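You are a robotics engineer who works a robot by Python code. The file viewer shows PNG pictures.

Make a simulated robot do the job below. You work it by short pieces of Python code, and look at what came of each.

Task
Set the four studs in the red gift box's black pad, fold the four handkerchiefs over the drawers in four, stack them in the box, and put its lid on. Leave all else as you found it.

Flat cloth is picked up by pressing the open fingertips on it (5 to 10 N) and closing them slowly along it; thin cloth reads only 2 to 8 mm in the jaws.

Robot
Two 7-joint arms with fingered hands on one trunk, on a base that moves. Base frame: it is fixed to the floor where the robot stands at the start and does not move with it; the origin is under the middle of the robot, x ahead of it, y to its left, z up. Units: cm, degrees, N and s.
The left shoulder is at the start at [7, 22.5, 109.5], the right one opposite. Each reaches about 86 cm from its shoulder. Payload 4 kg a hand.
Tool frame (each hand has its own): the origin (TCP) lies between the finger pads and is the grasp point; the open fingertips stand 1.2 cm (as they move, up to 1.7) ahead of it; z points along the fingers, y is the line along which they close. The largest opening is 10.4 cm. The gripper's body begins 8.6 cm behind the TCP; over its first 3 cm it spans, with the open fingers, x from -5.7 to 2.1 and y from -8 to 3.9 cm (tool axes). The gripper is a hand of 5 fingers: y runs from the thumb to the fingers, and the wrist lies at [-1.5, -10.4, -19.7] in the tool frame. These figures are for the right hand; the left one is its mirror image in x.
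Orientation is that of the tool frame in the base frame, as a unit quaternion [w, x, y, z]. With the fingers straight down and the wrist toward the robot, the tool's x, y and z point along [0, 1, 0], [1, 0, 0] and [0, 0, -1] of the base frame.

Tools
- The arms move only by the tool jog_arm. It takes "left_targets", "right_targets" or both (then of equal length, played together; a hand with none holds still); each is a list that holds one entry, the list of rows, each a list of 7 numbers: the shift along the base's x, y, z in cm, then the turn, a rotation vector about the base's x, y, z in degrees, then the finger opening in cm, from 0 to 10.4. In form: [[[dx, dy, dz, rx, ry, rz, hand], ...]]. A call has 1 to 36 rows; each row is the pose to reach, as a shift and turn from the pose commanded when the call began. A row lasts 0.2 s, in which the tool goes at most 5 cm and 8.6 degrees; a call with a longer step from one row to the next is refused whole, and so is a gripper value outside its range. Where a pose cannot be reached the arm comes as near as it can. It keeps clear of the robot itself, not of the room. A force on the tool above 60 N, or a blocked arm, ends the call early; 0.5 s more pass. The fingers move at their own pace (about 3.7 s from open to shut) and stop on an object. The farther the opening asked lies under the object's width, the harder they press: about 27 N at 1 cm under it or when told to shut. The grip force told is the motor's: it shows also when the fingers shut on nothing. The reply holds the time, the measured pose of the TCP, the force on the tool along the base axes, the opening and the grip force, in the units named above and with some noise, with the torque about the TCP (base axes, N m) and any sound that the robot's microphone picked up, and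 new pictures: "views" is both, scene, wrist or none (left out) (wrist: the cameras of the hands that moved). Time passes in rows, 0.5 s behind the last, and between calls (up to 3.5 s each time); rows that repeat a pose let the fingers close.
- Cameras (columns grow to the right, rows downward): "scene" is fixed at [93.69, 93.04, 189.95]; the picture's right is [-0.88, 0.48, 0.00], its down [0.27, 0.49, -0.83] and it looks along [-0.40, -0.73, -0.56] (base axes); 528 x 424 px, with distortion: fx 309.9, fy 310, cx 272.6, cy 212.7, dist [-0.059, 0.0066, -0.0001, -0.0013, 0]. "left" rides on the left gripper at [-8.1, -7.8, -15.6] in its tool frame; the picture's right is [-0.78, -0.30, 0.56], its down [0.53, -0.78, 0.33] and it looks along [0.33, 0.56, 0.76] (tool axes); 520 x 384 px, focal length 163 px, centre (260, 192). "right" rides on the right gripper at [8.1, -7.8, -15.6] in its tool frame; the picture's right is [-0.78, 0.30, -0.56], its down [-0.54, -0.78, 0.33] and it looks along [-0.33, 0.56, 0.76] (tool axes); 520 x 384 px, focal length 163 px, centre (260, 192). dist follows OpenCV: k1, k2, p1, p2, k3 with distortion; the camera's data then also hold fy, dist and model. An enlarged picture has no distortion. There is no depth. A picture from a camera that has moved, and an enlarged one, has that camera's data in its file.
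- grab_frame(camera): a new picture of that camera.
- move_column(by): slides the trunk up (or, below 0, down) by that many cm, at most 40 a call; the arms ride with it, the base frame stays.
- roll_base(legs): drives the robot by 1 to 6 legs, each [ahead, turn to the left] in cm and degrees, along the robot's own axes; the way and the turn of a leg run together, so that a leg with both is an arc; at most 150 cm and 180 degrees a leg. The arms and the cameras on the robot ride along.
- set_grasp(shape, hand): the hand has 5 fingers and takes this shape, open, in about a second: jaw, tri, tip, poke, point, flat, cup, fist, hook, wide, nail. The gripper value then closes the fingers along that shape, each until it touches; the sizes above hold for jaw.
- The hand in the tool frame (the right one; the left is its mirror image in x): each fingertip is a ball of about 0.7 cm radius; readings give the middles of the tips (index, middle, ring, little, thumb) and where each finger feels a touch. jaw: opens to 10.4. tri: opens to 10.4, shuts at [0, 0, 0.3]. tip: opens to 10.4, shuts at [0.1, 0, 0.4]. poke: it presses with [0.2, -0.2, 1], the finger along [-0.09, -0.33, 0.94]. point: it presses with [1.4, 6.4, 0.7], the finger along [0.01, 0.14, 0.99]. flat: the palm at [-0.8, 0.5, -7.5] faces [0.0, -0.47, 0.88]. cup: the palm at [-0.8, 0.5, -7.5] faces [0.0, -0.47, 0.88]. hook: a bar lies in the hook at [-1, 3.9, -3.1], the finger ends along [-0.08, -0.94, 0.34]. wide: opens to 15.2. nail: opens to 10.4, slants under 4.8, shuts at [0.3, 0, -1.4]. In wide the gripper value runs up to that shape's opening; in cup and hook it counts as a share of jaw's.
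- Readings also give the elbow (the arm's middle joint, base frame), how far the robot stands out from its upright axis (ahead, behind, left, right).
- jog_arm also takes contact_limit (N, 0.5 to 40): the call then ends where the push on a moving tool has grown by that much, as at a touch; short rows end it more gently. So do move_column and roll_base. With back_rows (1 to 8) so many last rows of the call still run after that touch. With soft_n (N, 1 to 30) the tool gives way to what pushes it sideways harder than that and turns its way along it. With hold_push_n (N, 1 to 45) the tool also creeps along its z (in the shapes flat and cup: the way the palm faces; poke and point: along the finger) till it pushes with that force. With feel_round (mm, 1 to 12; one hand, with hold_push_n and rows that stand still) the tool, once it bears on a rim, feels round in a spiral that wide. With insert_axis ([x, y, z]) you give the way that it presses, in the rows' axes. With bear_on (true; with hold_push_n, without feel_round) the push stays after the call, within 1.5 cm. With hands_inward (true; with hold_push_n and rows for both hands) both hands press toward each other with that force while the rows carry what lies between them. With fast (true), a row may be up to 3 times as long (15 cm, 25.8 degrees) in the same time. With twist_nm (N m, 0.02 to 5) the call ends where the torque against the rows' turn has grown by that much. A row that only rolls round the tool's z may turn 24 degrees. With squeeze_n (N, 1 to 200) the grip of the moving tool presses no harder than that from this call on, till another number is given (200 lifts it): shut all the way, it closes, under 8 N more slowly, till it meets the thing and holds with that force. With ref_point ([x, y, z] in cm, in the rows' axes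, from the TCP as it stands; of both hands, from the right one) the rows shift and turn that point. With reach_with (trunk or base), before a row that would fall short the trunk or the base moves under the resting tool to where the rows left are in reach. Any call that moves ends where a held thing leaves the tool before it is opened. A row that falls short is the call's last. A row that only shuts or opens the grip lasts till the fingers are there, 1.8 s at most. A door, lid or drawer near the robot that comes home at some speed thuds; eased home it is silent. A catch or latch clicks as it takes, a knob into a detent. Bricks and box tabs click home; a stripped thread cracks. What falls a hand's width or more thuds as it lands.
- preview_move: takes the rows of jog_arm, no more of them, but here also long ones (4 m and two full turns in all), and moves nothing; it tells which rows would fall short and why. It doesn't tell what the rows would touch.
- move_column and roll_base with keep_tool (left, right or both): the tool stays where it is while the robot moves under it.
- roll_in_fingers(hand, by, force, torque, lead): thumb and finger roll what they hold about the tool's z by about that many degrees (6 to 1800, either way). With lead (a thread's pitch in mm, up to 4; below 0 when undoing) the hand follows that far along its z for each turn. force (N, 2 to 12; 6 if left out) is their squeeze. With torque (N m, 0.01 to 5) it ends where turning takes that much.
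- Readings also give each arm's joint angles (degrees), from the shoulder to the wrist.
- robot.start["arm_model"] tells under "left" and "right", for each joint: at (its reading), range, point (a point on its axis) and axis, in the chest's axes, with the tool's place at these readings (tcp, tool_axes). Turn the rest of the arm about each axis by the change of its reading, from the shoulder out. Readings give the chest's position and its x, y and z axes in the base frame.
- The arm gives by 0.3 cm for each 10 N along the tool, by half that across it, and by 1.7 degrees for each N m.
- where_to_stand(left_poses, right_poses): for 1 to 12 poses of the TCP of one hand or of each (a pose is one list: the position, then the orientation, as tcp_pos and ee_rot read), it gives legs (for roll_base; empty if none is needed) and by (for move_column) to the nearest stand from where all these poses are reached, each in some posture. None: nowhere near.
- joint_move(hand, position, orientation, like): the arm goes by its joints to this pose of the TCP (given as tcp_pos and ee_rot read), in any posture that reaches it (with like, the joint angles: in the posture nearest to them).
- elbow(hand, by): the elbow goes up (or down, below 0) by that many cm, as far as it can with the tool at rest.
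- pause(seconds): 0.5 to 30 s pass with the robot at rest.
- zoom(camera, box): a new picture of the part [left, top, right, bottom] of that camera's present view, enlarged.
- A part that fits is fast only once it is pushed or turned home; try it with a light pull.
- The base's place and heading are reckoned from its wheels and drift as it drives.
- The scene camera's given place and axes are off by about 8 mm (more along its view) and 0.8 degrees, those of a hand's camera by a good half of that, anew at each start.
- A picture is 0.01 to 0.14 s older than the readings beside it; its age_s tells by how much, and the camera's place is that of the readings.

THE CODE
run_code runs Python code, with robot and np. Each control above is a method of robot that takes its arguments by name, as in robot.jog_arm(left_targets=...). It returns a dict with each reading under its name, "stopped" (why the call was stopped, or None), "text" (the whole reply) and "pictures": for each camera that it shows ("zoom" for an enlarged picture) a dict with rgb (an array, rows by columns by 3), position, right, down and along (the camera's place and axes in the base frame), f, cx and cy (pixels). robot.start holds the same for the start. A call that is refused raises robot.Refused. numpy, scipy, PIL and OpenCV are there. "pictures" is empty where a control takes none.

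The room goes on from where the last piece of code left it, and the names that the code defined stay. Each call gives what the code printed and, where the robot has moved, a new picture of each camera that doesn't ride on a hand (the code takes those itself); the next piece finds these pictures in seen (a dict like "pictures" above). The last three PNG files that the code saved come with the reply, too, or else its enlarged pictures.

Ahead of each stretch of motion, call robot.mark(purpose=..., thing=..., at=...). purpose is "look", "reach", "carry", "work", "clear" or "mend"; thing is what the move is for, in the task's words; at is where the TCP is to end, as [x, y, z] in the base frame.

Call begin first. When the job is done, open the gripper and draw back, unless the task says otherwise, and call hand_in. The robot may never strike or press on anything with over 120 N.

Request:
begin()

```text
The code runs in /workdir/runs/start0.
clock: 0.0
left_tcp_pos: [52.23, 6.96, 102.93]
left_ee_rot: [0.0, 0.707, 0.707, 0.0]
left_ft_force: [0.0, 0.0, 0.0]
left_ft_torque: [0.0, 0.0, 0.0]
left_width: 10.36
left_finger_force: 0.1
left_shape: jaw
left_fingertips: [[-0.59, 5.76, 0.22], [1.05, 5.93, 0.37], [2.83, 6.07, 0.0], [4.3, 5.68, -1.86], [-0.04, -5.89, 0.15]]
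left_joint angles: [92.6, 29.3, -68.6, 110.7, 62.9, -102.4, 72.7]
left_elbow: [36.6, 37.0, 111.6]
right_tcp_pos: [49.24, -27.26, 97.81]
right_ee_rot: [0.0, 0.707, 0.707, 0.0]
right_ft_force: [0.0, 0.0, 0.0]
right_ft_torque: [0.0, 0.0, 0.0]
right_width: 10.36
right_finger_force: 0.0
right_shape: jaw
right_fingertips: [[0.56, 5.84, 0.34], [-1.06, 5.93, 0.42], [-2.83, 5.9, -0.01], [-4.3, 5.72, -1.95], [0.07, -5.93, 0.15]]
right_joint angles: [56.5, 57.7, -32.2, 124.5, -120.3, 99.7, -133.6]
right_elbow: [23.4, -49.8, 100.7]
trunk travel left (down, up): [-59.0, 35.0]
robot x, y, heading: [-0.04, -0.12, -0.2]
stands out: [60.0, 27.0, 44.0, 58.0]
chest position: [0.02, -0.01, 109.49]
chest axes: [[1.0, 0.0, -0.0002], [0.0, 1.0, 0.0001], [0.0002, -0.0001, 1.0]]
at 0 s; pictures: scene
```

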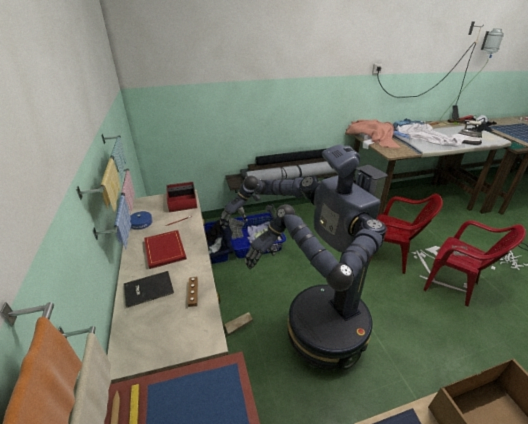

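```python
from PIL import Image
import numpy as np
print(robot.start.keys())
print(robot.start['arm_model'])
def save(p,name,scale=1):
    im=Image.fromarray(np.asarray(p['rgb']).astype('uint8'))
    if scale!=1: im=im.resize((int(im.width*scale),int(im.height*scale)),Image.LANCZOS)
    im.save(name)
def info(p): return {k:v for k,v in p.items() if k!='rgb'}
z=robot.zoom(camera='scene',box=[80,120,240,330]); p=z['pictures']['zoom']; print(info(p),p['rgb'].shape); save(p,'a.png')
r=robot.grab_frame(camera='left'); print(info(r['pictures']['left'])); save(r['pictures']['left'],'l.png',2)
r=robot.grab_frame(camera='right'); print(info(r['pictures']['right'])); save(r['pictures']['right'],'r.png',2)
```

```text
dict_keys(['stopped', 'text', 'clock', 'left_tcp_pos', 'left_ee_rot', 'left_ft_force', 'left_ft_torque', 'left_width', 'left_finger_force', 'left_shape', 'left_fingertips', 'left_joint angles', 'left_elbow', 'right_tcp_pos', 'right_ee_rot', 'right_ft_force', 'right_ft_torque', 'right_width', 'right_finger_force', 'right_shape', 'right_fingertips', 'right_joint angles', 'right_elbow', 'trunk travel left (down, up)', 'robot x, y, heading', 'stands out', 'chest position', 'chest axes', 'pictures', 'arm_model'])
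{'left': {'at': [92.59, 29.32, -68.57, 110.65, 62.87, -102.38, 72.67], 'range': [[-66.0, 170.0], [-23.0, 147.0], [-147.0, 147.0], [2.0, 144.0], [-164.0, 164.0], [-115.0, 115.0], [-172.0, 172.0]], 'point': [[6.98, 15.51, 0.01], [6.98, 22.51, 0.01], [15.6, 27.36, 0.4], [36.6, 37.05, 2.08], [39.57, 28.14, 5.87], [41.75, 8.49, 13.18], [45.06, 8.49, 8.79]], 'axis': [[0.0, -1.0, 0.0001], [-0.0453, 0.0001, 0.999], [-0.871, -0.4897, -0.0395], [0.221, -0.3186, -0.9218], [-0.1034, 0.9321, -0.347], [-0.7624, -0.2983, -0.5743], [-0.6018, 0.0006, 0.7986]], 'slides': [False, False, False, False, False, False, False], 'tcp': [52.19, 6.98, -6.54], 'tool_axes': [[0.0001, 1.0, -0.0008], [1.0, -0.0001, 0.0], [0.0, -0.0008, -1.0]]}, 'right': {'at': [56.5, 57.67, -32.25, 124.55, -120.26, 99.68, -133.6], 'range': [[-66.0, 170.0], [-23.0, 147.0], [-147.0, 147.0], [2.0, 144.0], [-164.0, 164.0], [-115.0, 115.0], [-172.0, 172.0]], 'point': [[6.98, -15.49, 0.01], [6.98, -22.49, 0.01], [11.4, -30.86, -2.91], [23.38, -49.81, -8.81], [29.45, -43.79, -3.39], [38.75, -28.73, 8.06], [42.06, -28.73, 3.67]], 'axis': [[0.0, -1.0, 0.0001], [-0.5518, -0.0001, -0.834], [0.446, -0.845, -0.295], [-0.3016, -0.4522, 0.8394], [0.4411, 0.7143, 0.5433], [-0.5781, 0.6892, -0.4367], [0.6025, -0.0003, -0.7982]], 'slides': [False, False, False, False, False, False, False], 'tcp': [49.21, -27.24, -11.65], 'tool_axes': [[-0.0003, 1.0, -0.0006], [1.0, 0.0003, 0.0008], [0.0008, -0.0006, -1.0]]}}
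{'position': array([ 93.69,  93.04, 189.95]), 'right': array([-0.8777,  0.4792,  0.    ]), 'down': array([ 0.2687,  0.4921, -0.828 ]), 'along': array([-0.3968, -0.7267, -0.5607]), 'f': 609.8, 'cx': 491.0, 'cy': 187.0, 'age_s': 0.051} (425, 528, 3)
{'position': array([ 44.51,  -1.16, 118.54]), 'right': array([-0.2963, -0.7766, -0.5559]), 'down': array([-0.7772,  0.5344, -0.3323]), 'along': array([ 0.5551,  0.3336, -0.7619]), 'f': 163.1, 'cx': 260.0, 'cy': 192.0, 'age_s': 0.023}
{'position': array([ 41.51, -19.1 , 113.34]), 'right': array([ 0.2963, -0.7758,  0.5571]), 'down': array([-0.7766, -0.5352, -0.3323]), 'along': array([ 0.556 , -0.3342, -0.761 ]), 'f': 163.1, 'cx': 260.0, 'cy': 192.0, 'age_s': 0.023}
at 0 s; pictures: a.png, l.png, r.png
```

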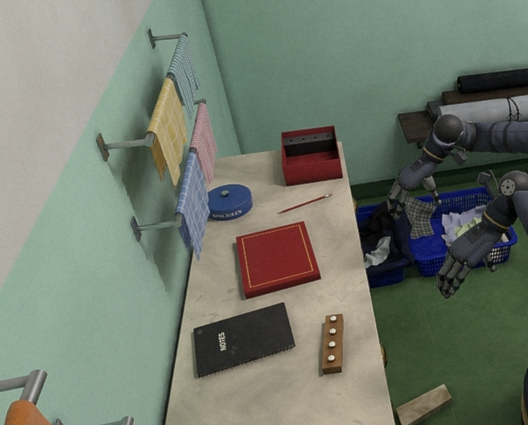

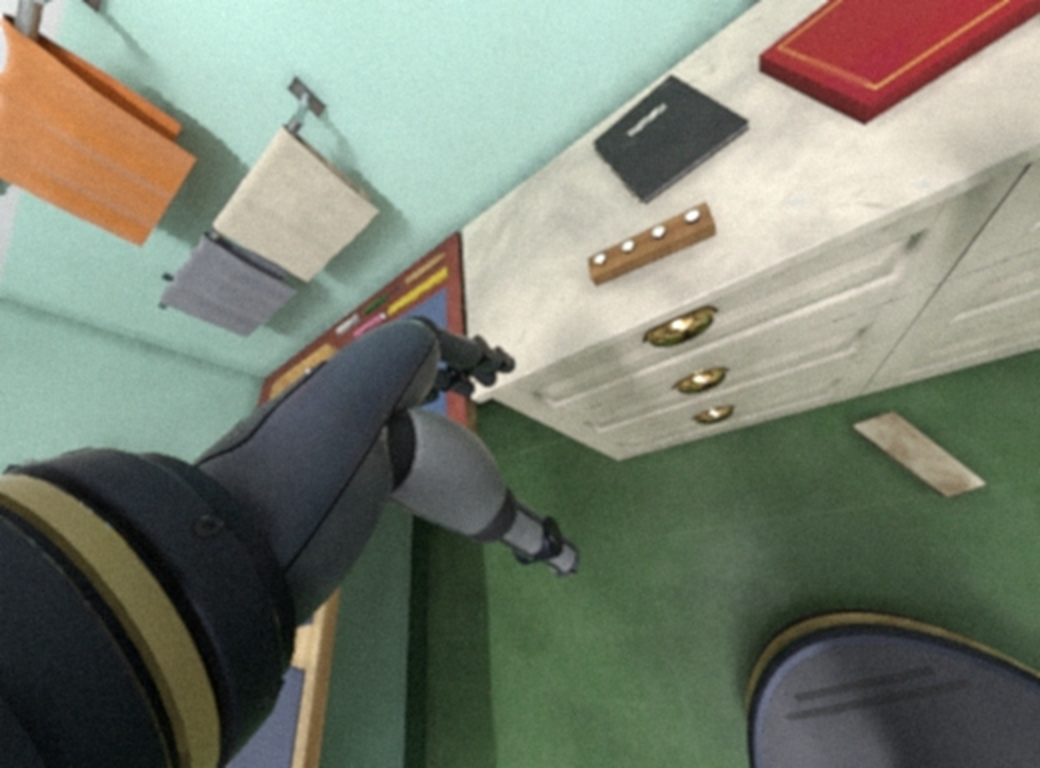

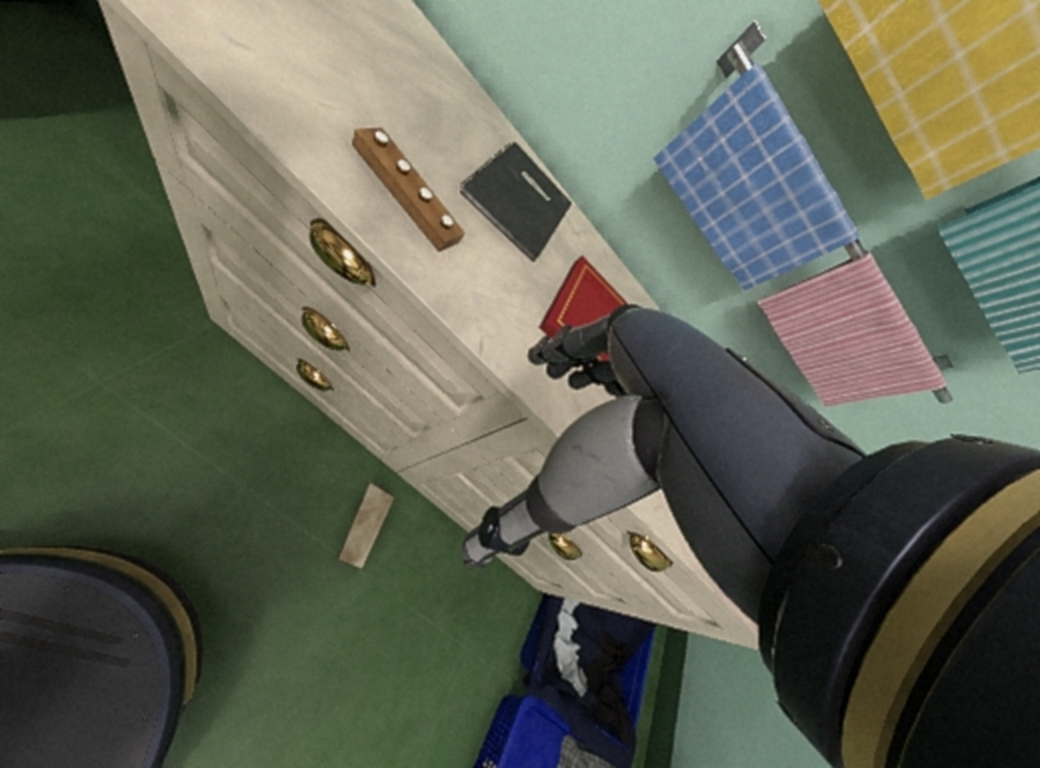

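```python
P0={}
P0['scene']=robot.grab_frame(camera='scene')['pictures']['scene']
print(info(P0['scene']))
P0['left']=robot.grab_frame(camera='left')['pictures']['left']
P0['right']=robot.grab_frame(camera='right')['pictures']['right']
def zoom(cam,box,name=None,scale=2):
    p=robot.zoom(camera=cam,box=box)['pictures']['zoom']
    if name: save(p,name,scale)
    return p
Zbox=zoom('scene',[150,170,215,222],'a.png'); print(info(Zbox),Zbox['rgb'].shape)
Zstud=zoom('scene',[155,262,220,314],'b.png'); print(info(Zstud))
Zcl=zoom('scene',[65,125,190,255],'c.png'); print(info(Zcl),Zcl['rgb'].shape)
```

```text
{'position': array([ 93.69,  93.04, 189.95]), 'right': array([-0.8777,  0.4792,  0.    ]), 'down': array([ 0.2687,  0.4921, -0.828 ]), 'along': array([-0.3968, -0.7267, -0.5607]), 'f': 309.9, 'cx': 272.6, 'cy': 212.7, 'fy': 310.0, 'dist': array([-0.059 ,  0.0066, -0.0001, -0.0013,  0.    ]), 'model': 'radial', 'age_s': 0.051}
{'position': array([ 93.69,  93.04, 189.95]), 'right': array([-0.8777,  0.4792,  0.    ]), 'down': array([ 0.2687,  0.4921, -0.828 ]), 'along': array([-0.3968, -0.7267, -0.5607]), 'f': 2479.5, 'cx': 989.7, 'cy': 347.4, 'age_s': 0.051} (425, 528, 3)
{'position': array([ 93.69,  93.04, 189.95]), 'right': array([-0.8777,  0.4792,  0.    ]), 'down': array([ 0.2687,  0.4921, -0.828 ]), 'along': array([-0.3968, -0.7267, -0.5607]), 'f': 2462.8, 'cx': 946.9, 'cy': -392.1, 'age_s': 0.051}
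{'position': array([ 93.69,  93.04, 189.95]), 'right': array([-0.8777,  0.4792,  0.    ]), 'down': array([ 0.2687,  0.4921, -0.828 ]), 'along': array([-0.3968, -0.7267, -0.5607]), 'f': 984.5, 'cx': 735.0, 'cy': 286.8, 'age_s': 0.051} (425, 528, 3)
at 0 s; pictures: a.png, b.png, c.png
```

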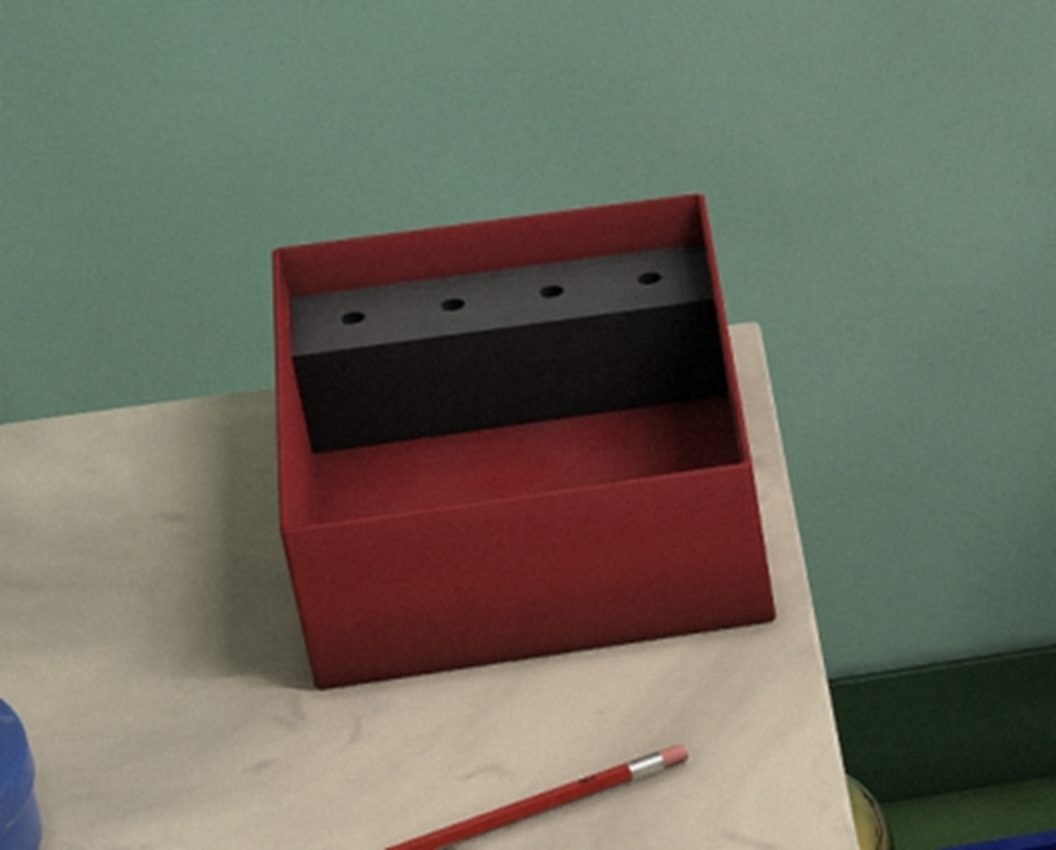

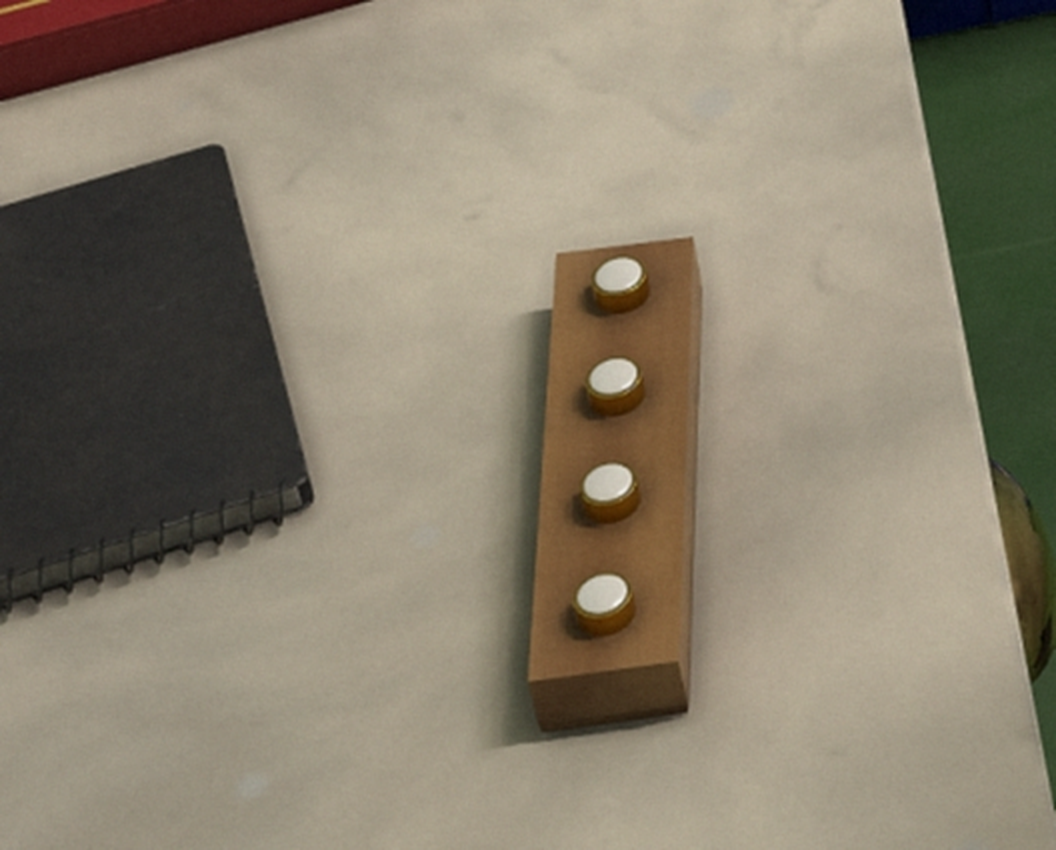

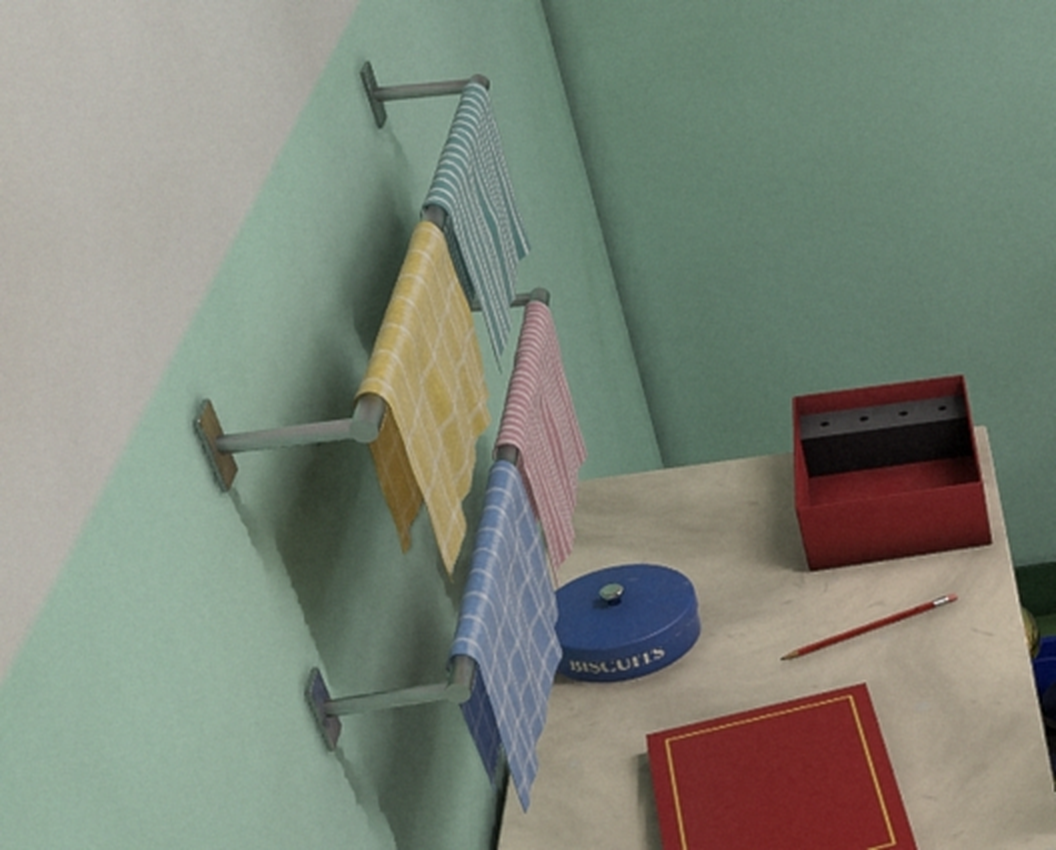

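```python
ZL1=zoom('left',[280,20,410,150],'a.png'); print(info(ZL1),ZL1['rgb'].shape)
ZR1=zoom('right',[165,40,320,180],'b.png'); print(info(ZR1),ZR1['rgb'].shape)
ZR2=zoom('right',[310,0,520,215],'c.png'); print(info(ZR2),ZR2['rgb'].shape)
```

```text
{'position': array([ 44.51,  -1.16, 118.54]), 'right': array([-0.2963, -0.7766, -0.5559]), 'down': array([-0.7772,  0.5344, -0.3323]), 'along': array([ 0.5551,  0.3336, -0.7619]), 'f': 481.8, 'cx': 8.9, 'cy': 508.1, 'age_s': 0.023} (384, 520, 3)
{'position': array([ 41.51, -19.1 , 113.34]), 'right': array([ 0.2963, -0.7758,  0.5571]), 'down': array([-0.7766, -0.5352, -0.3323]), 'along': array([ 0.556 , -0.3342, -0.761 ]), 'f': 447.4, 'cx': 308.0, 'cy': 416.9, 'age_s': 0.023} (384, 520, 3)
{'position': array([ 41.51, -19.1 , 113.34]), 'right': array([ 0.2963, -0.7758,  0.5571]), 'down': array([-0.7766, -0.5352, -0.3323]), 'along': array([ 0.556 , -0.3342, -0.761 ]), 'f': 291.3, 'cx': 55.6, 'cy': 342.9, 'age_s': 0.023} (384, 520, 3)
at 0 s; pictures: a.png, b.png, c.png
```

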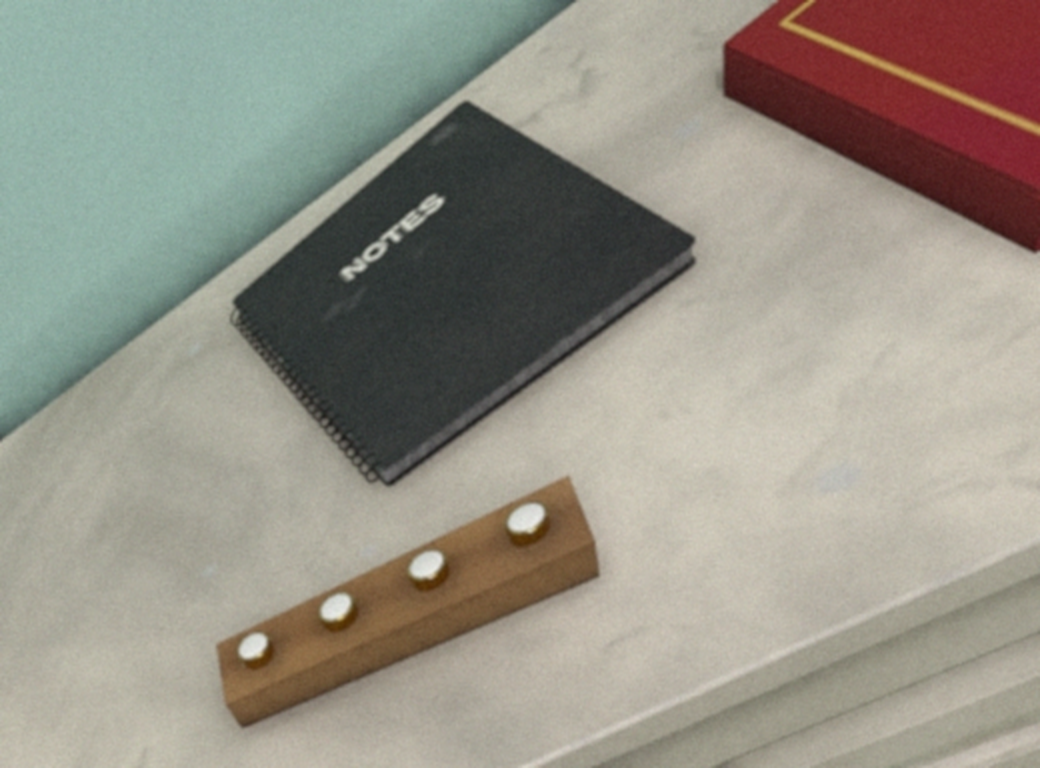

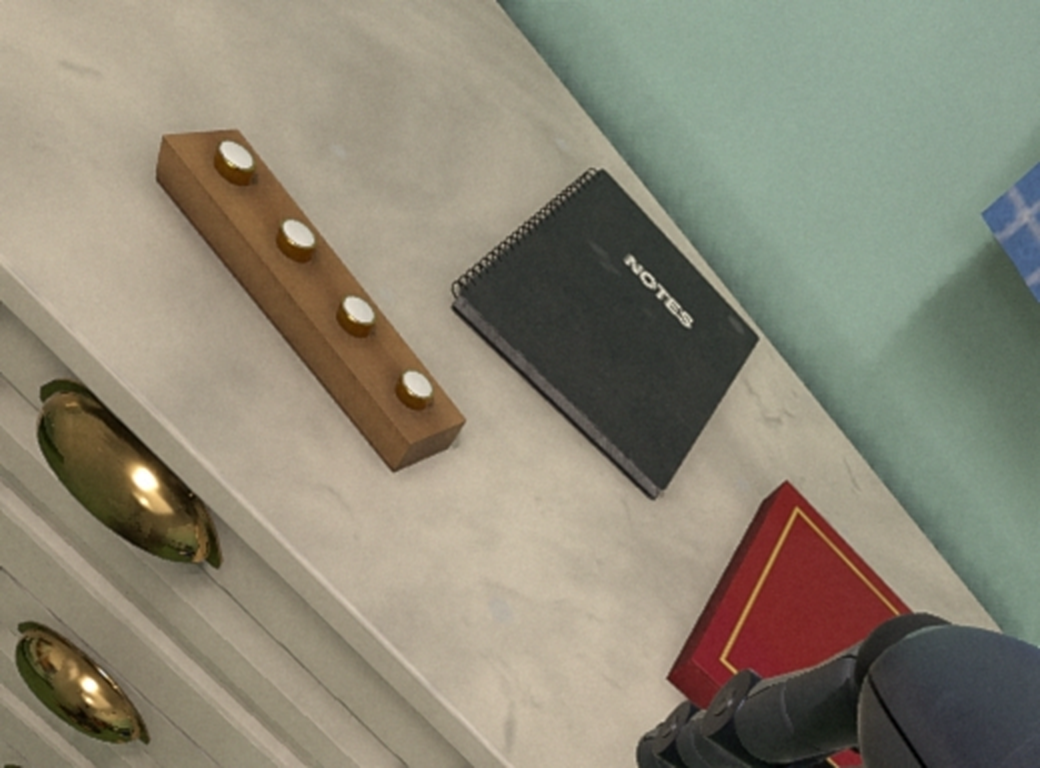

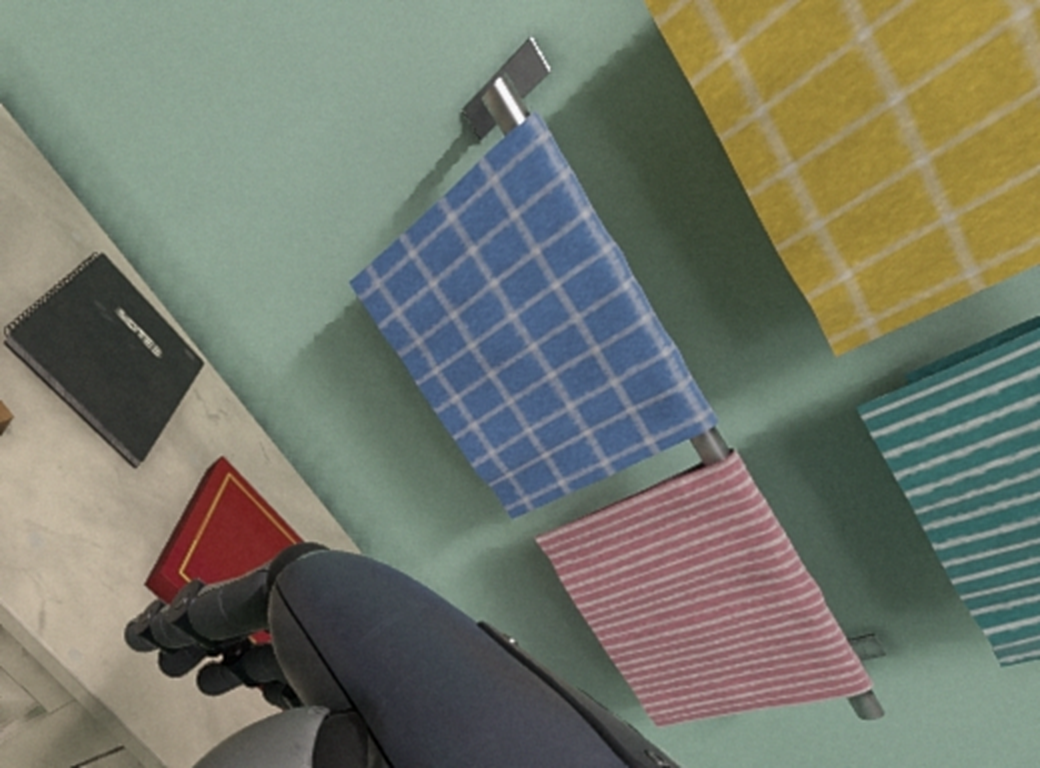

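```python
import cv2
from scipy.spatial.transform import Rotation as Rot
from scipy.optimize import least_squares
np.set_printoptions(precision=2,suppress=True,linewidth=160)
def ray(p,u,v,s=2):
    # pixel coords in picture scaled by s (edge-origin)
    u=u/s; v=v/s
    if 'dist' in p:
        K=np.array([[p['f'],0,p['cx']],[0,p.get('fy',p['f']),p['cy']],[0,0,1]])
        x,y=cv2.undistortPoints(np.array([[[u,v]]],float),K,np.array(p['dist'],float))[0,0]
    else: x=(u-p['cx'])/p['f']; y=(v-p['cy'])/p['f']
    d=np.array(p['along'])+x*np.array(p['right'])+y*np.array(p['down'])
    return np.array(p['position'],float),d/np.linalg.norm(d)
def tri(rays):
    A=np.zeros((3,3));b=np.zeros(3)
    for o,d in rays:
        M=np.eye(3)-np.outer(d,d);A+=M;b+=M@o
    X=np.linalg.solve(A,b)
    return X,np.array([np.linalg.norm(np.cross(X-o,d)) for o,d in rays])
def onz(p,u,v,z,s=2):
    o,d=ray(p,u,v,s); return o+d*(z-o[2])/d[2]
def proj(p,X,s=2):
    X=np.atleast_2d(X)-p['position']
    x=X@p['right']/(X@p['along']); y=X@p['down']/(X@p['along'])
    if 'dist' in p:
        k=p['dist']; r2=x*x+y*y; f=1+k[0]*r2+k[1]*r2*r2
        x,y=x*f+2*k[2]*x*y+k[3]*(r2+2*x*x), y*f+k[2]*(r2+2*y*y)+2*k[3]*x*y
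    return np.squeeze(np.c_[p['cx']+p['f']*x,p['cy']+p.get('fy',p['f'])*y]*s)
S=[(602,594),(608,483),(613,377),(618,274)]
L=[(254,647),(337,607),(427,566),(526,519)]
R_=[(235,156),(296,234),(357,311),(415,385)]
for s,l,r in zip(S,L,R_):
    print(tri([ray(Zstud,*s),ray(ZL1,*l),ray(ZR1,*r)]), tri([ray(ZL1,*l),ray(ZR1,*r)]))
print('block corners')
for s,l,r in [((680,661),(234,698),(164,135)),((529,681),(218,646),(238,129)),((557,253),(570,477),(466,422)),((693,237),(595,540),(410,443)),((688,712),(243,726),(156,177))]:
    print(tri([ray(Zstud,*s),ray(ZL1,*l),ray(ZR1,*r)]), tri([ray(ZL1,*l),ray(ZR1,*r)]))
print('nb',tri([ray(Zstud,222,145),ray(ZL1,695,239),ray(ZR1,657,488)]))
Zc=Zcl
print('blue')
for s,r in [((527,810),(351,284)),((455,657),(535,114)),((503,462),(715,420)),((560,650),(512,518)),((500,447),(736,452)),((536,302),(870,688)),((585,458),(657,725)),((556,583),(537,540)),((488,420),(836,354)),((500,367),(859,408)),((529,254),(1000,665))]:
    print(tri([ray(Zc,*s),ray(ZR2,*r)]))
```

```text
(array([81.23, -3.55, 83.26]), array([0.3 , 0.85, 0.82])) (array([78.84, -4.04, 85.34]), array([0.55, 0.55]))
(array([79.93, -7.34, 83.26]), array([0.31, 0.83, 0.78])) (array([77.58, -7.6 , 85.36]), array([0.49, 0.49]))
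(array([ 78.64, -11.14,  83.21]), array([0.29, 0.8 , 0.74])) (array([ 76.5 , -11.17,  85.19]), array([0.49, 0.49]))
(array([ 77.33, -14.92,  83.22]), array([0.28, 0.77, 0.68])) (array([ 75.3 , -14.74,  85.14]), array([0.45, 0.45]))
block corners
(array([79.98, -1.22, 82.52]), array([0.48, 0.99, 0.95])) (array([77.05, -2.08, 85.29]), array([0.5, 0.5]))
(array([83.76, -2.33, 82.48]), array([0.32, 0.91, 0.92])) (array([81.15, -2.91, 84.68]), array([0.64, 0.64]))
(array([ 78.57, -17.52,  82.37]), array([0.29, 0.79, 0.72])) (array([ 76.5 , -17.2 ,  84.33]), array([0.5, 0.5]))
(array([ 74.84, -16.17,  82.47]), array([0.32, 0.78, 0.7 ])) (array([ 72.94, -15.94,  84.48]), array([0.46, 0.46]))
(array([80.07, -1.05, 80.46]), array([0.36, 0.88, 0.87])) (array([77.62, -1.76, 82.88]), array([0.55, 0.55]))
nb (array([ 86.2 , -27.86,  81.44]), array([0.29, 0.77, 0.66]))
blue
(array([101.54, -32.87,  97.95]), array([0.52, 0.52]))
(array([102.49, -33.56, 111.59]), array([0.68, 0.68]))
(array([ 96.46, -59.14, 111.49]), array([0.48, 0.48]))
(array([ 96.5 , -57.75,  96.03]), array([1.96, 1.96]))
(array([ 96.31, -62.56, 111.33]), array([0.74, 0.74]))
(array([ 90.35, -88.64, 111.04]), array([0.49, 0.49]))
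(array([ 90.03, -86.34,  96.39]), array([0.98, 0.98]))
(array([ 95.58, -61.81,  97.95]), array([0.31, 0.31]))
(array([ 96.13, -57.83, 116.92]), array([1.47, 1.47]))
(array([ 94.68, -62.59, 117.61]), array([0.35, 0.35]))
(array([ 89.4 , -87.04, 116.96]), array([1.24, 1.24]))
at 0 s; pictures: none, as the robot has not moved
```

```python
ZT=zoom('scene',[95,170,255,385],'a.png'); print(info(ZT),ZT['rgb'].shape)
def ortho(p,z,x0,x1,y0,y1,res=10,name=None,grid=5,T=None):
    # top view: up = +x, left = +y   (optionally in frame T: 4x4 to base)
    H=int((x1-x0)*res);W=int((y1-y0)*res)
    xs=x1-(np.arange(H)+.5)/res; ys=y1-(np.arange(W)+.5)/res
    X,Y=np.meshgrid(xs,ys,indexing='ij')
    Pw=np.c_[X.ravel(),Y.ravel(),np.full(X.size,z)]
    if T is not None: Pw=Pw@T[:3,:3].T+T[:3,3]
    uv=proj(p,Pw,1).reshape(H,W,2)-0.5
    bad=((Pw-p['position'])@p['along']<=0).reshape(H,W); uv[bad]=-10
    im=cv2.remap(np.ascontiguousarray(p['rgb']).astype('uint8'),uv[...,0].astype('float32'),uv[...,1].astype('float32'),cv2.INTER_CUBIC)
    if grid:
        ov=im.copy()
        for x in np.arange(np.ceil(x0/grid)*grid,x1,grid):
            r=int((x1-x)*res); cv2.line(ov,(0,r),(W,r),(255,255,0),1)
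        for y in np.arange(np.ceil(y0/grid)*grid,y1,grid):
            c=int((y1-y)*res); cv2.line(ov,(c,0),(c,H),(255,255,0),1)
        im=cv2.addWeighted(ov,.25,im,.75,0)
        for x in np.arange(np.ceil(x0/grid)*grid,x1,grid):
            cv2.putText(im,'%g'%x,(2,int((x1-x)*res)+4),0,.4,(0,255,255),1)
        for y in np.arange(np.ceil(y0/grid)*grid,y1,grid):
            cv2.putText(im,'%g'%y,(int((y1-y)*res)-10,12),0,.4,(0,255,255),1)
    if name: Image.fromarray(im).save(name)
    return im
_=ortho(ZT,80.5,35,135,-125,45,7,'b.png',10)
```

```text
{'position': array([ 93.69,  93.04, 189.95]), 'right': array([-0.88,  0.48,  0.  ]), 'down': array([ 0.27,  0.49, -0.83]), 'along': array([-0.4 , -0.73, -0.56]), 'f': 593.0, 'cx': 456.7, 'cy': 83.0, 'age_s': 0.051} (425, 528, 3)
at 0 s; pictures: a.png, b.png
```

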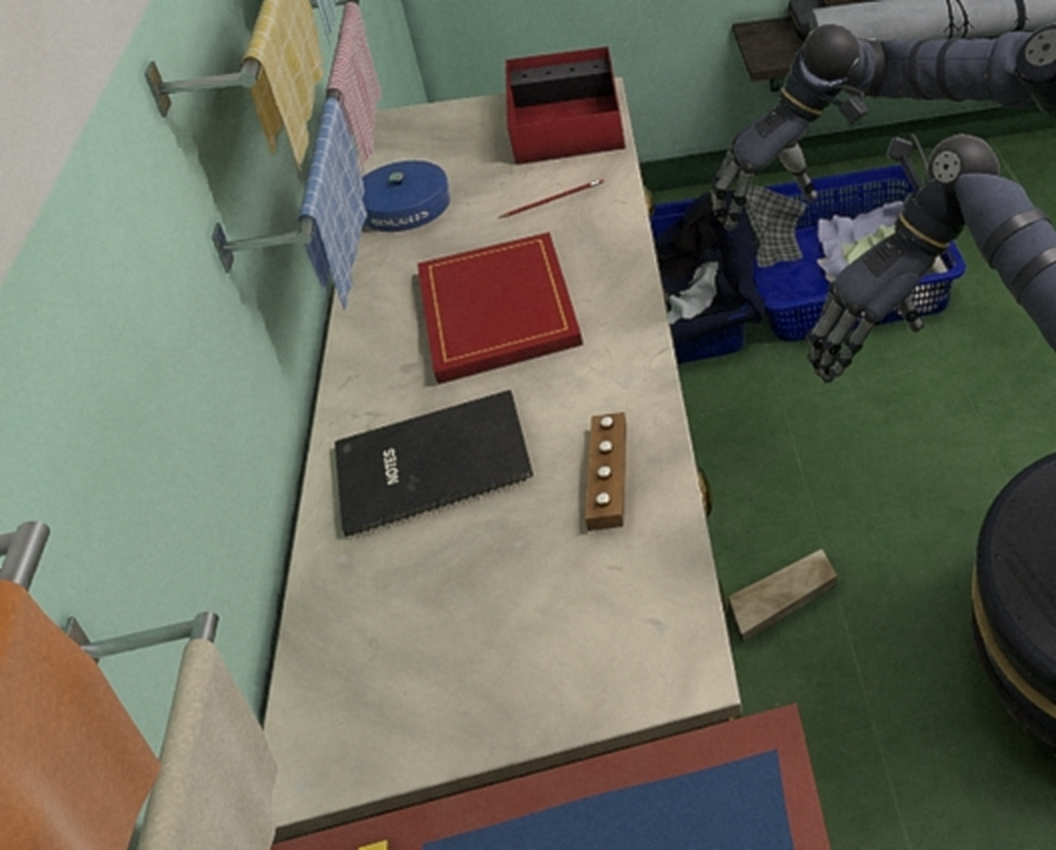

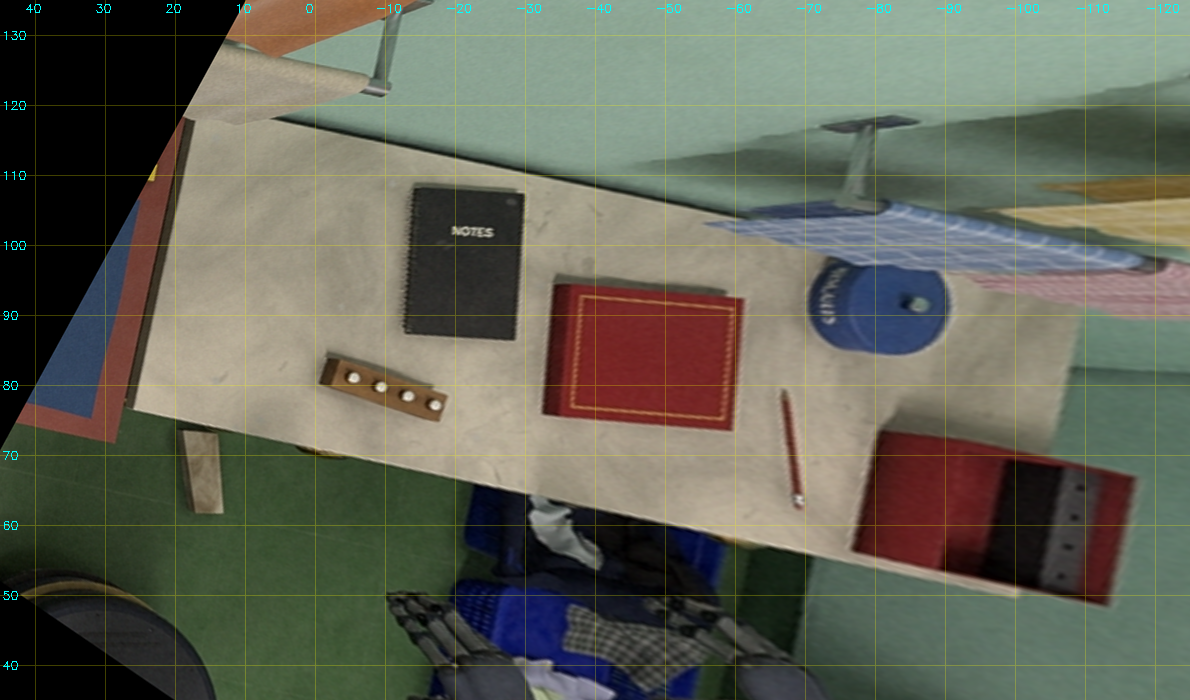

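```python
ZF=zoom('scene',[180,170,400,380],'a.png'); print(info(ZF),ZF['rgb'].shape)
_=ortho(P0['scene'],0,-90,100,-190,70,4.5,'b.png',10)
ZR3=zoom('right',[130,220,380,384],'c.png')
```

```text
{'position': array([ 93.69,  93.04, 189.95]), 'right': array([-0.88,  0.48,  0.  ]), 'down': array([ 0.27,  0.49, -0.83]), 'along': array([-0.4 , -0.73, -0.56]), 'f': 611.5, 'cx': 227.5, 'cy': 85.1, 'age_s': 0.051} (425, 528, 3)
at 0 s; pictures: a.png, b.png, c.png
```

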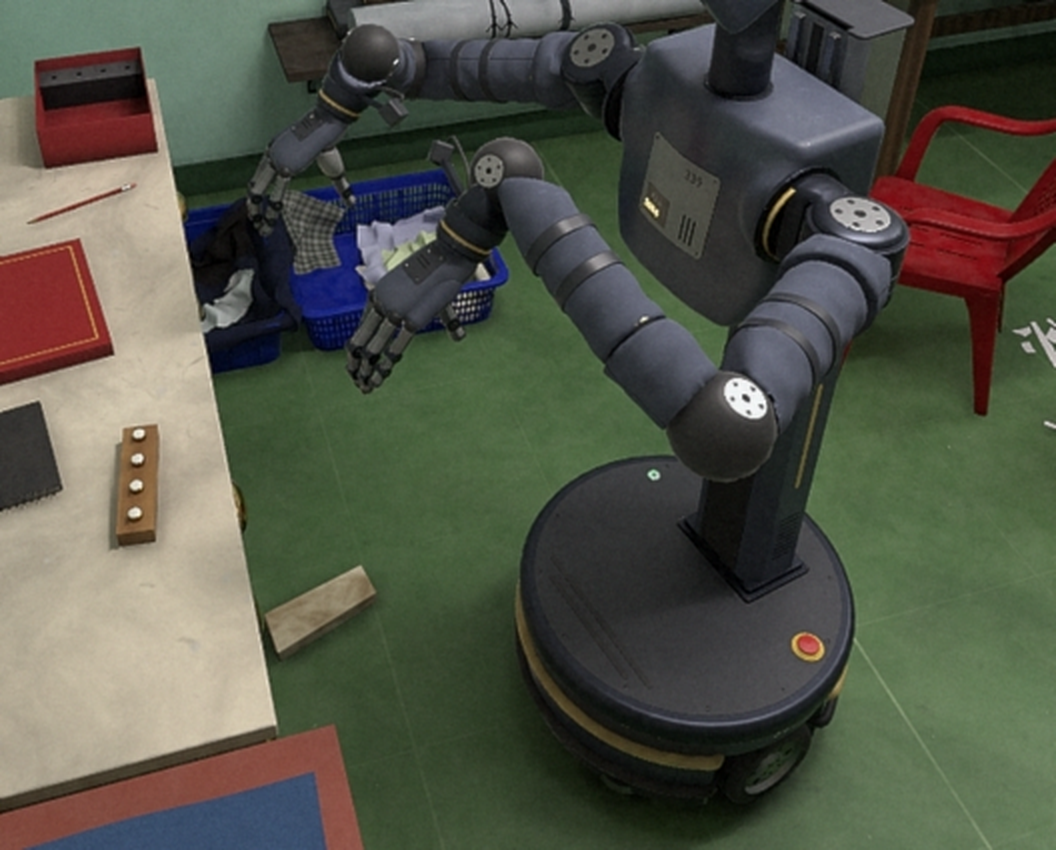

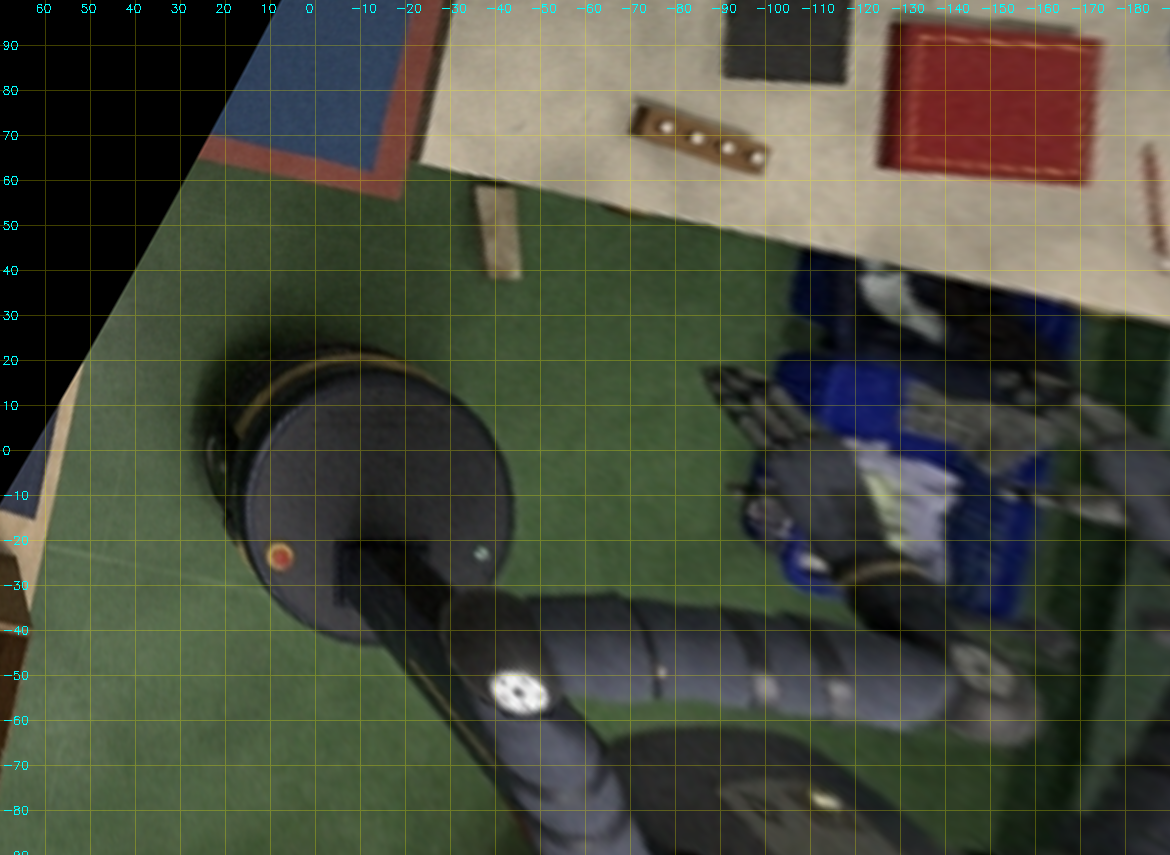

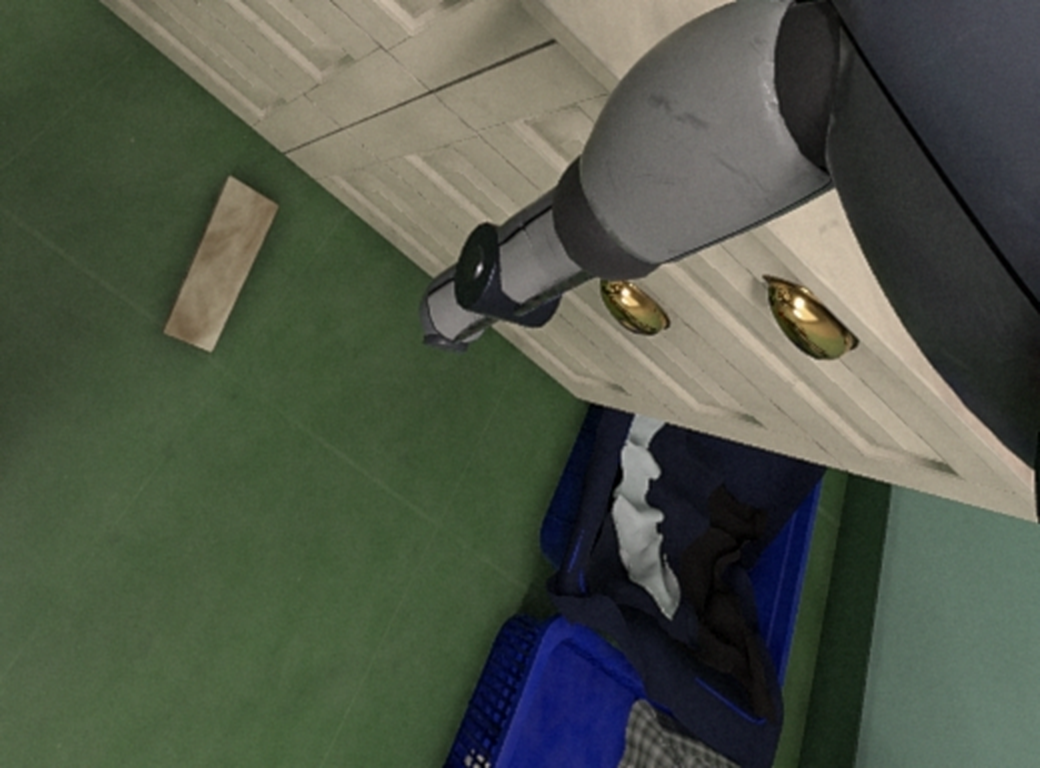

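```python
A0=np.radians(-12.1)
U=np.array([np.cos(A0),np.sin(A0),0]); V=np.array([-np.sin(A0),np.cos(A0),0]); Zv=np.array([0,0,1.])
RT=np.c_[U,V,Zv]
def t2b(p): return RT@np.array(p,float)
def b2t(p): return RT.T@np.array(p,float)
print('floor block')
for s,r in [((361,566),(211,351)),((377,596),(165,332)),((282,657),(231,177)),((264,616),(278,205))]:
    X,e=tri([ray(ZF,*s),ray(ZR3,*r)]); print(b2t(X),e,b2t(onz(ZF,*s,1.5)),b2t(onz(ZR3,*r,1.5)))
print('baskets',[b2t(onz(ZF,*s,0)) for s in [(318,350),(490,318),(215,372),(275,360)]],[b2t(onz(ZF,*s,22)) for s in [(300,312),(508,280)]])
print('chest foot',[b2t(onz(ZR3,*s,0)) for s in [(100,2),(287,153),(588,402)]])
# box fit
pts={'b00':(775,619),'b10':(317,689),'t00':(750,463),'t10':(284,532),'t01':(704,194),'t11':(273,249)}
def boxres(q):
    u0,v0,a,W,Lb,H=q
    e1=np.array([np.cos(a),np.sin(a),0]); e2=np.array([np.sin(a),-np.cos(a),0]); o=np.array([u0,v0,80.5])
    r=[]
    for k,uv in pts.items():
        X=o+e1*W*int(k[1])+e2*Lb*int(k[2])+Zv*H*(k[0]=='t')
        r+=list(proj(Zbox,t2b(X))-uv)
    return r
s=least_squares(boxres,[71,-63,0,17,22,8]); print(s.x,np.degrees(s.x[2]),s.fun)
H=s.x[5]
for dz in [1.5,2,2.5]:
    print(dz,[b2t(onz(Zbox,*q,80.5+H-dz)) for q in [(649,278),(551,291),(453,304),(352,317),(705,245),(291,298),(294,356),(714,299)]])
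print([b2t(onz(Zbox,*q,80.8)) for q in [(313,452),(727,397)]])
print('lid',[b2t(onz(ZT,*q,83.5)) for q in [(418,263),(549,234),(580,333),(434,367)]],[b2t(onz(ZT,*q,80.5)) for q in [(582,345),(437,381)]])
print('edge',[b2t(onz(ZT,*q,80.5)) for q in [(622,77),(740,704),(275,826),(330,300),(382,108)]])
```

```text
floor block
[ 47.33 -33.04   4.4 ] [0.08 0.08] [ 47.02 -35.31   1.5 ] [ 47.32 -33.63   1.5 ]
[ 46.02 -26.85   3.19] [0.09 0.09] [ 45.7  -28.07   1.5 ] [ 46.13 -27.13   1.5 ]
[ 64.84 -19.94   2.82] [0.45 0.45] [ 64.37 -20.64   1.5 ] [ 65.52 -20.22   1.5 ]
[ 66.06 -27.93   3.85] [0.06 0.06] [ 66.04 -29.71   1.5 ] [ 66.47 -28.3    1.5 ]
baskets [array([ 42.93, -97.2 ,   0.  ]), array([  2.02, -96.55,   0.  ]), array([ 66.33, -96.65,   0.  ]), array([ 52.87, -96.7 ,   0.  ])] [array([ 47.64, -85.67,  22.  ]), array([  2.58, -83.28,  22.  ])]
chest foot [array([73.31, 10.82,  0.  ]), array([ 73.4 , -24.48,   0.  ]), array([ 72.79, -94.45,   0.  ])]
[ 71.03 -63.38   0.    17.78  23.32   7.33] 0.026773431278291158 [ 0.68 -0.35  0.65  0.09  0.4   0.29 -2.   -0.18 -1.31 -0.98  1.63  1.12]
1.5 [array([ 73.82, -82.51,  86.33]), array([ 77.88, -82.54,  86.33]), array([ 81.9 , -82.58,  86.33]), array([ 86.01, -82.65,  86.33]), array([ 71.3 , -84.78,  86.33]), array([ 88.45, -85.05,  86.33]), array([ 88.4 , -79.97,  86.33]), array([ 71.32, -79.88,  86.33])]
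2 [array([ 73.83, -83.44,  85.83]), array([ 77.91, -83.47,  85.83]), array([ 81.95, -83.51,  85.83]), array([ 86.08, -83.58,  85.83]), array([ 71.3 , -85.72,  85.83]), array([ 88.53, -86.  ,  85.83]), array([ 88.48, -80.89,  85.83]), array([ 71.31, -80.8 ,  85.83])]
2.5 [array([ 73.84, -84.37,  85.33]), array([ 77.93, -84.41,  85.33]), array([ 82.  , -84.44,  85.33]), array([ 86.15, -84.51,  85.33]), array([ 71.29, -86.66,  85.33]), array([ 88.6 , -86.94,  85.33]), array([ 88.55, -81.81,  85.33]), array([ 71.31, -81.72,  85.33])]
[array([ 88.61, -81.53,  80.8 ]), array([ 71.44, -81.18,  80.8 ])]
lid [array([102.23, -36.53,  83.5 ]), array([ 84.01, -38.23,  83.5 ]), array([ 80.95, -14.82,  83.5 ]), array([ 99.27, -13.55,  83.5 ])] [array([ 81.09, -15.83,  80.5 ]), array([ 99.57, -14.21,  80.5 ])]
edge [array([ 69.45, -87.84,  80.5 ]), array([69.4 , 41.47, 80.5 ]), array([111.66,  41.2 ,  80.5 ]), array([114.59, -35.43,  80.5 ]), array([111.26, -88.74,  80.5 ])]
at 0 s; pictures: none, as the robot has not moved
```

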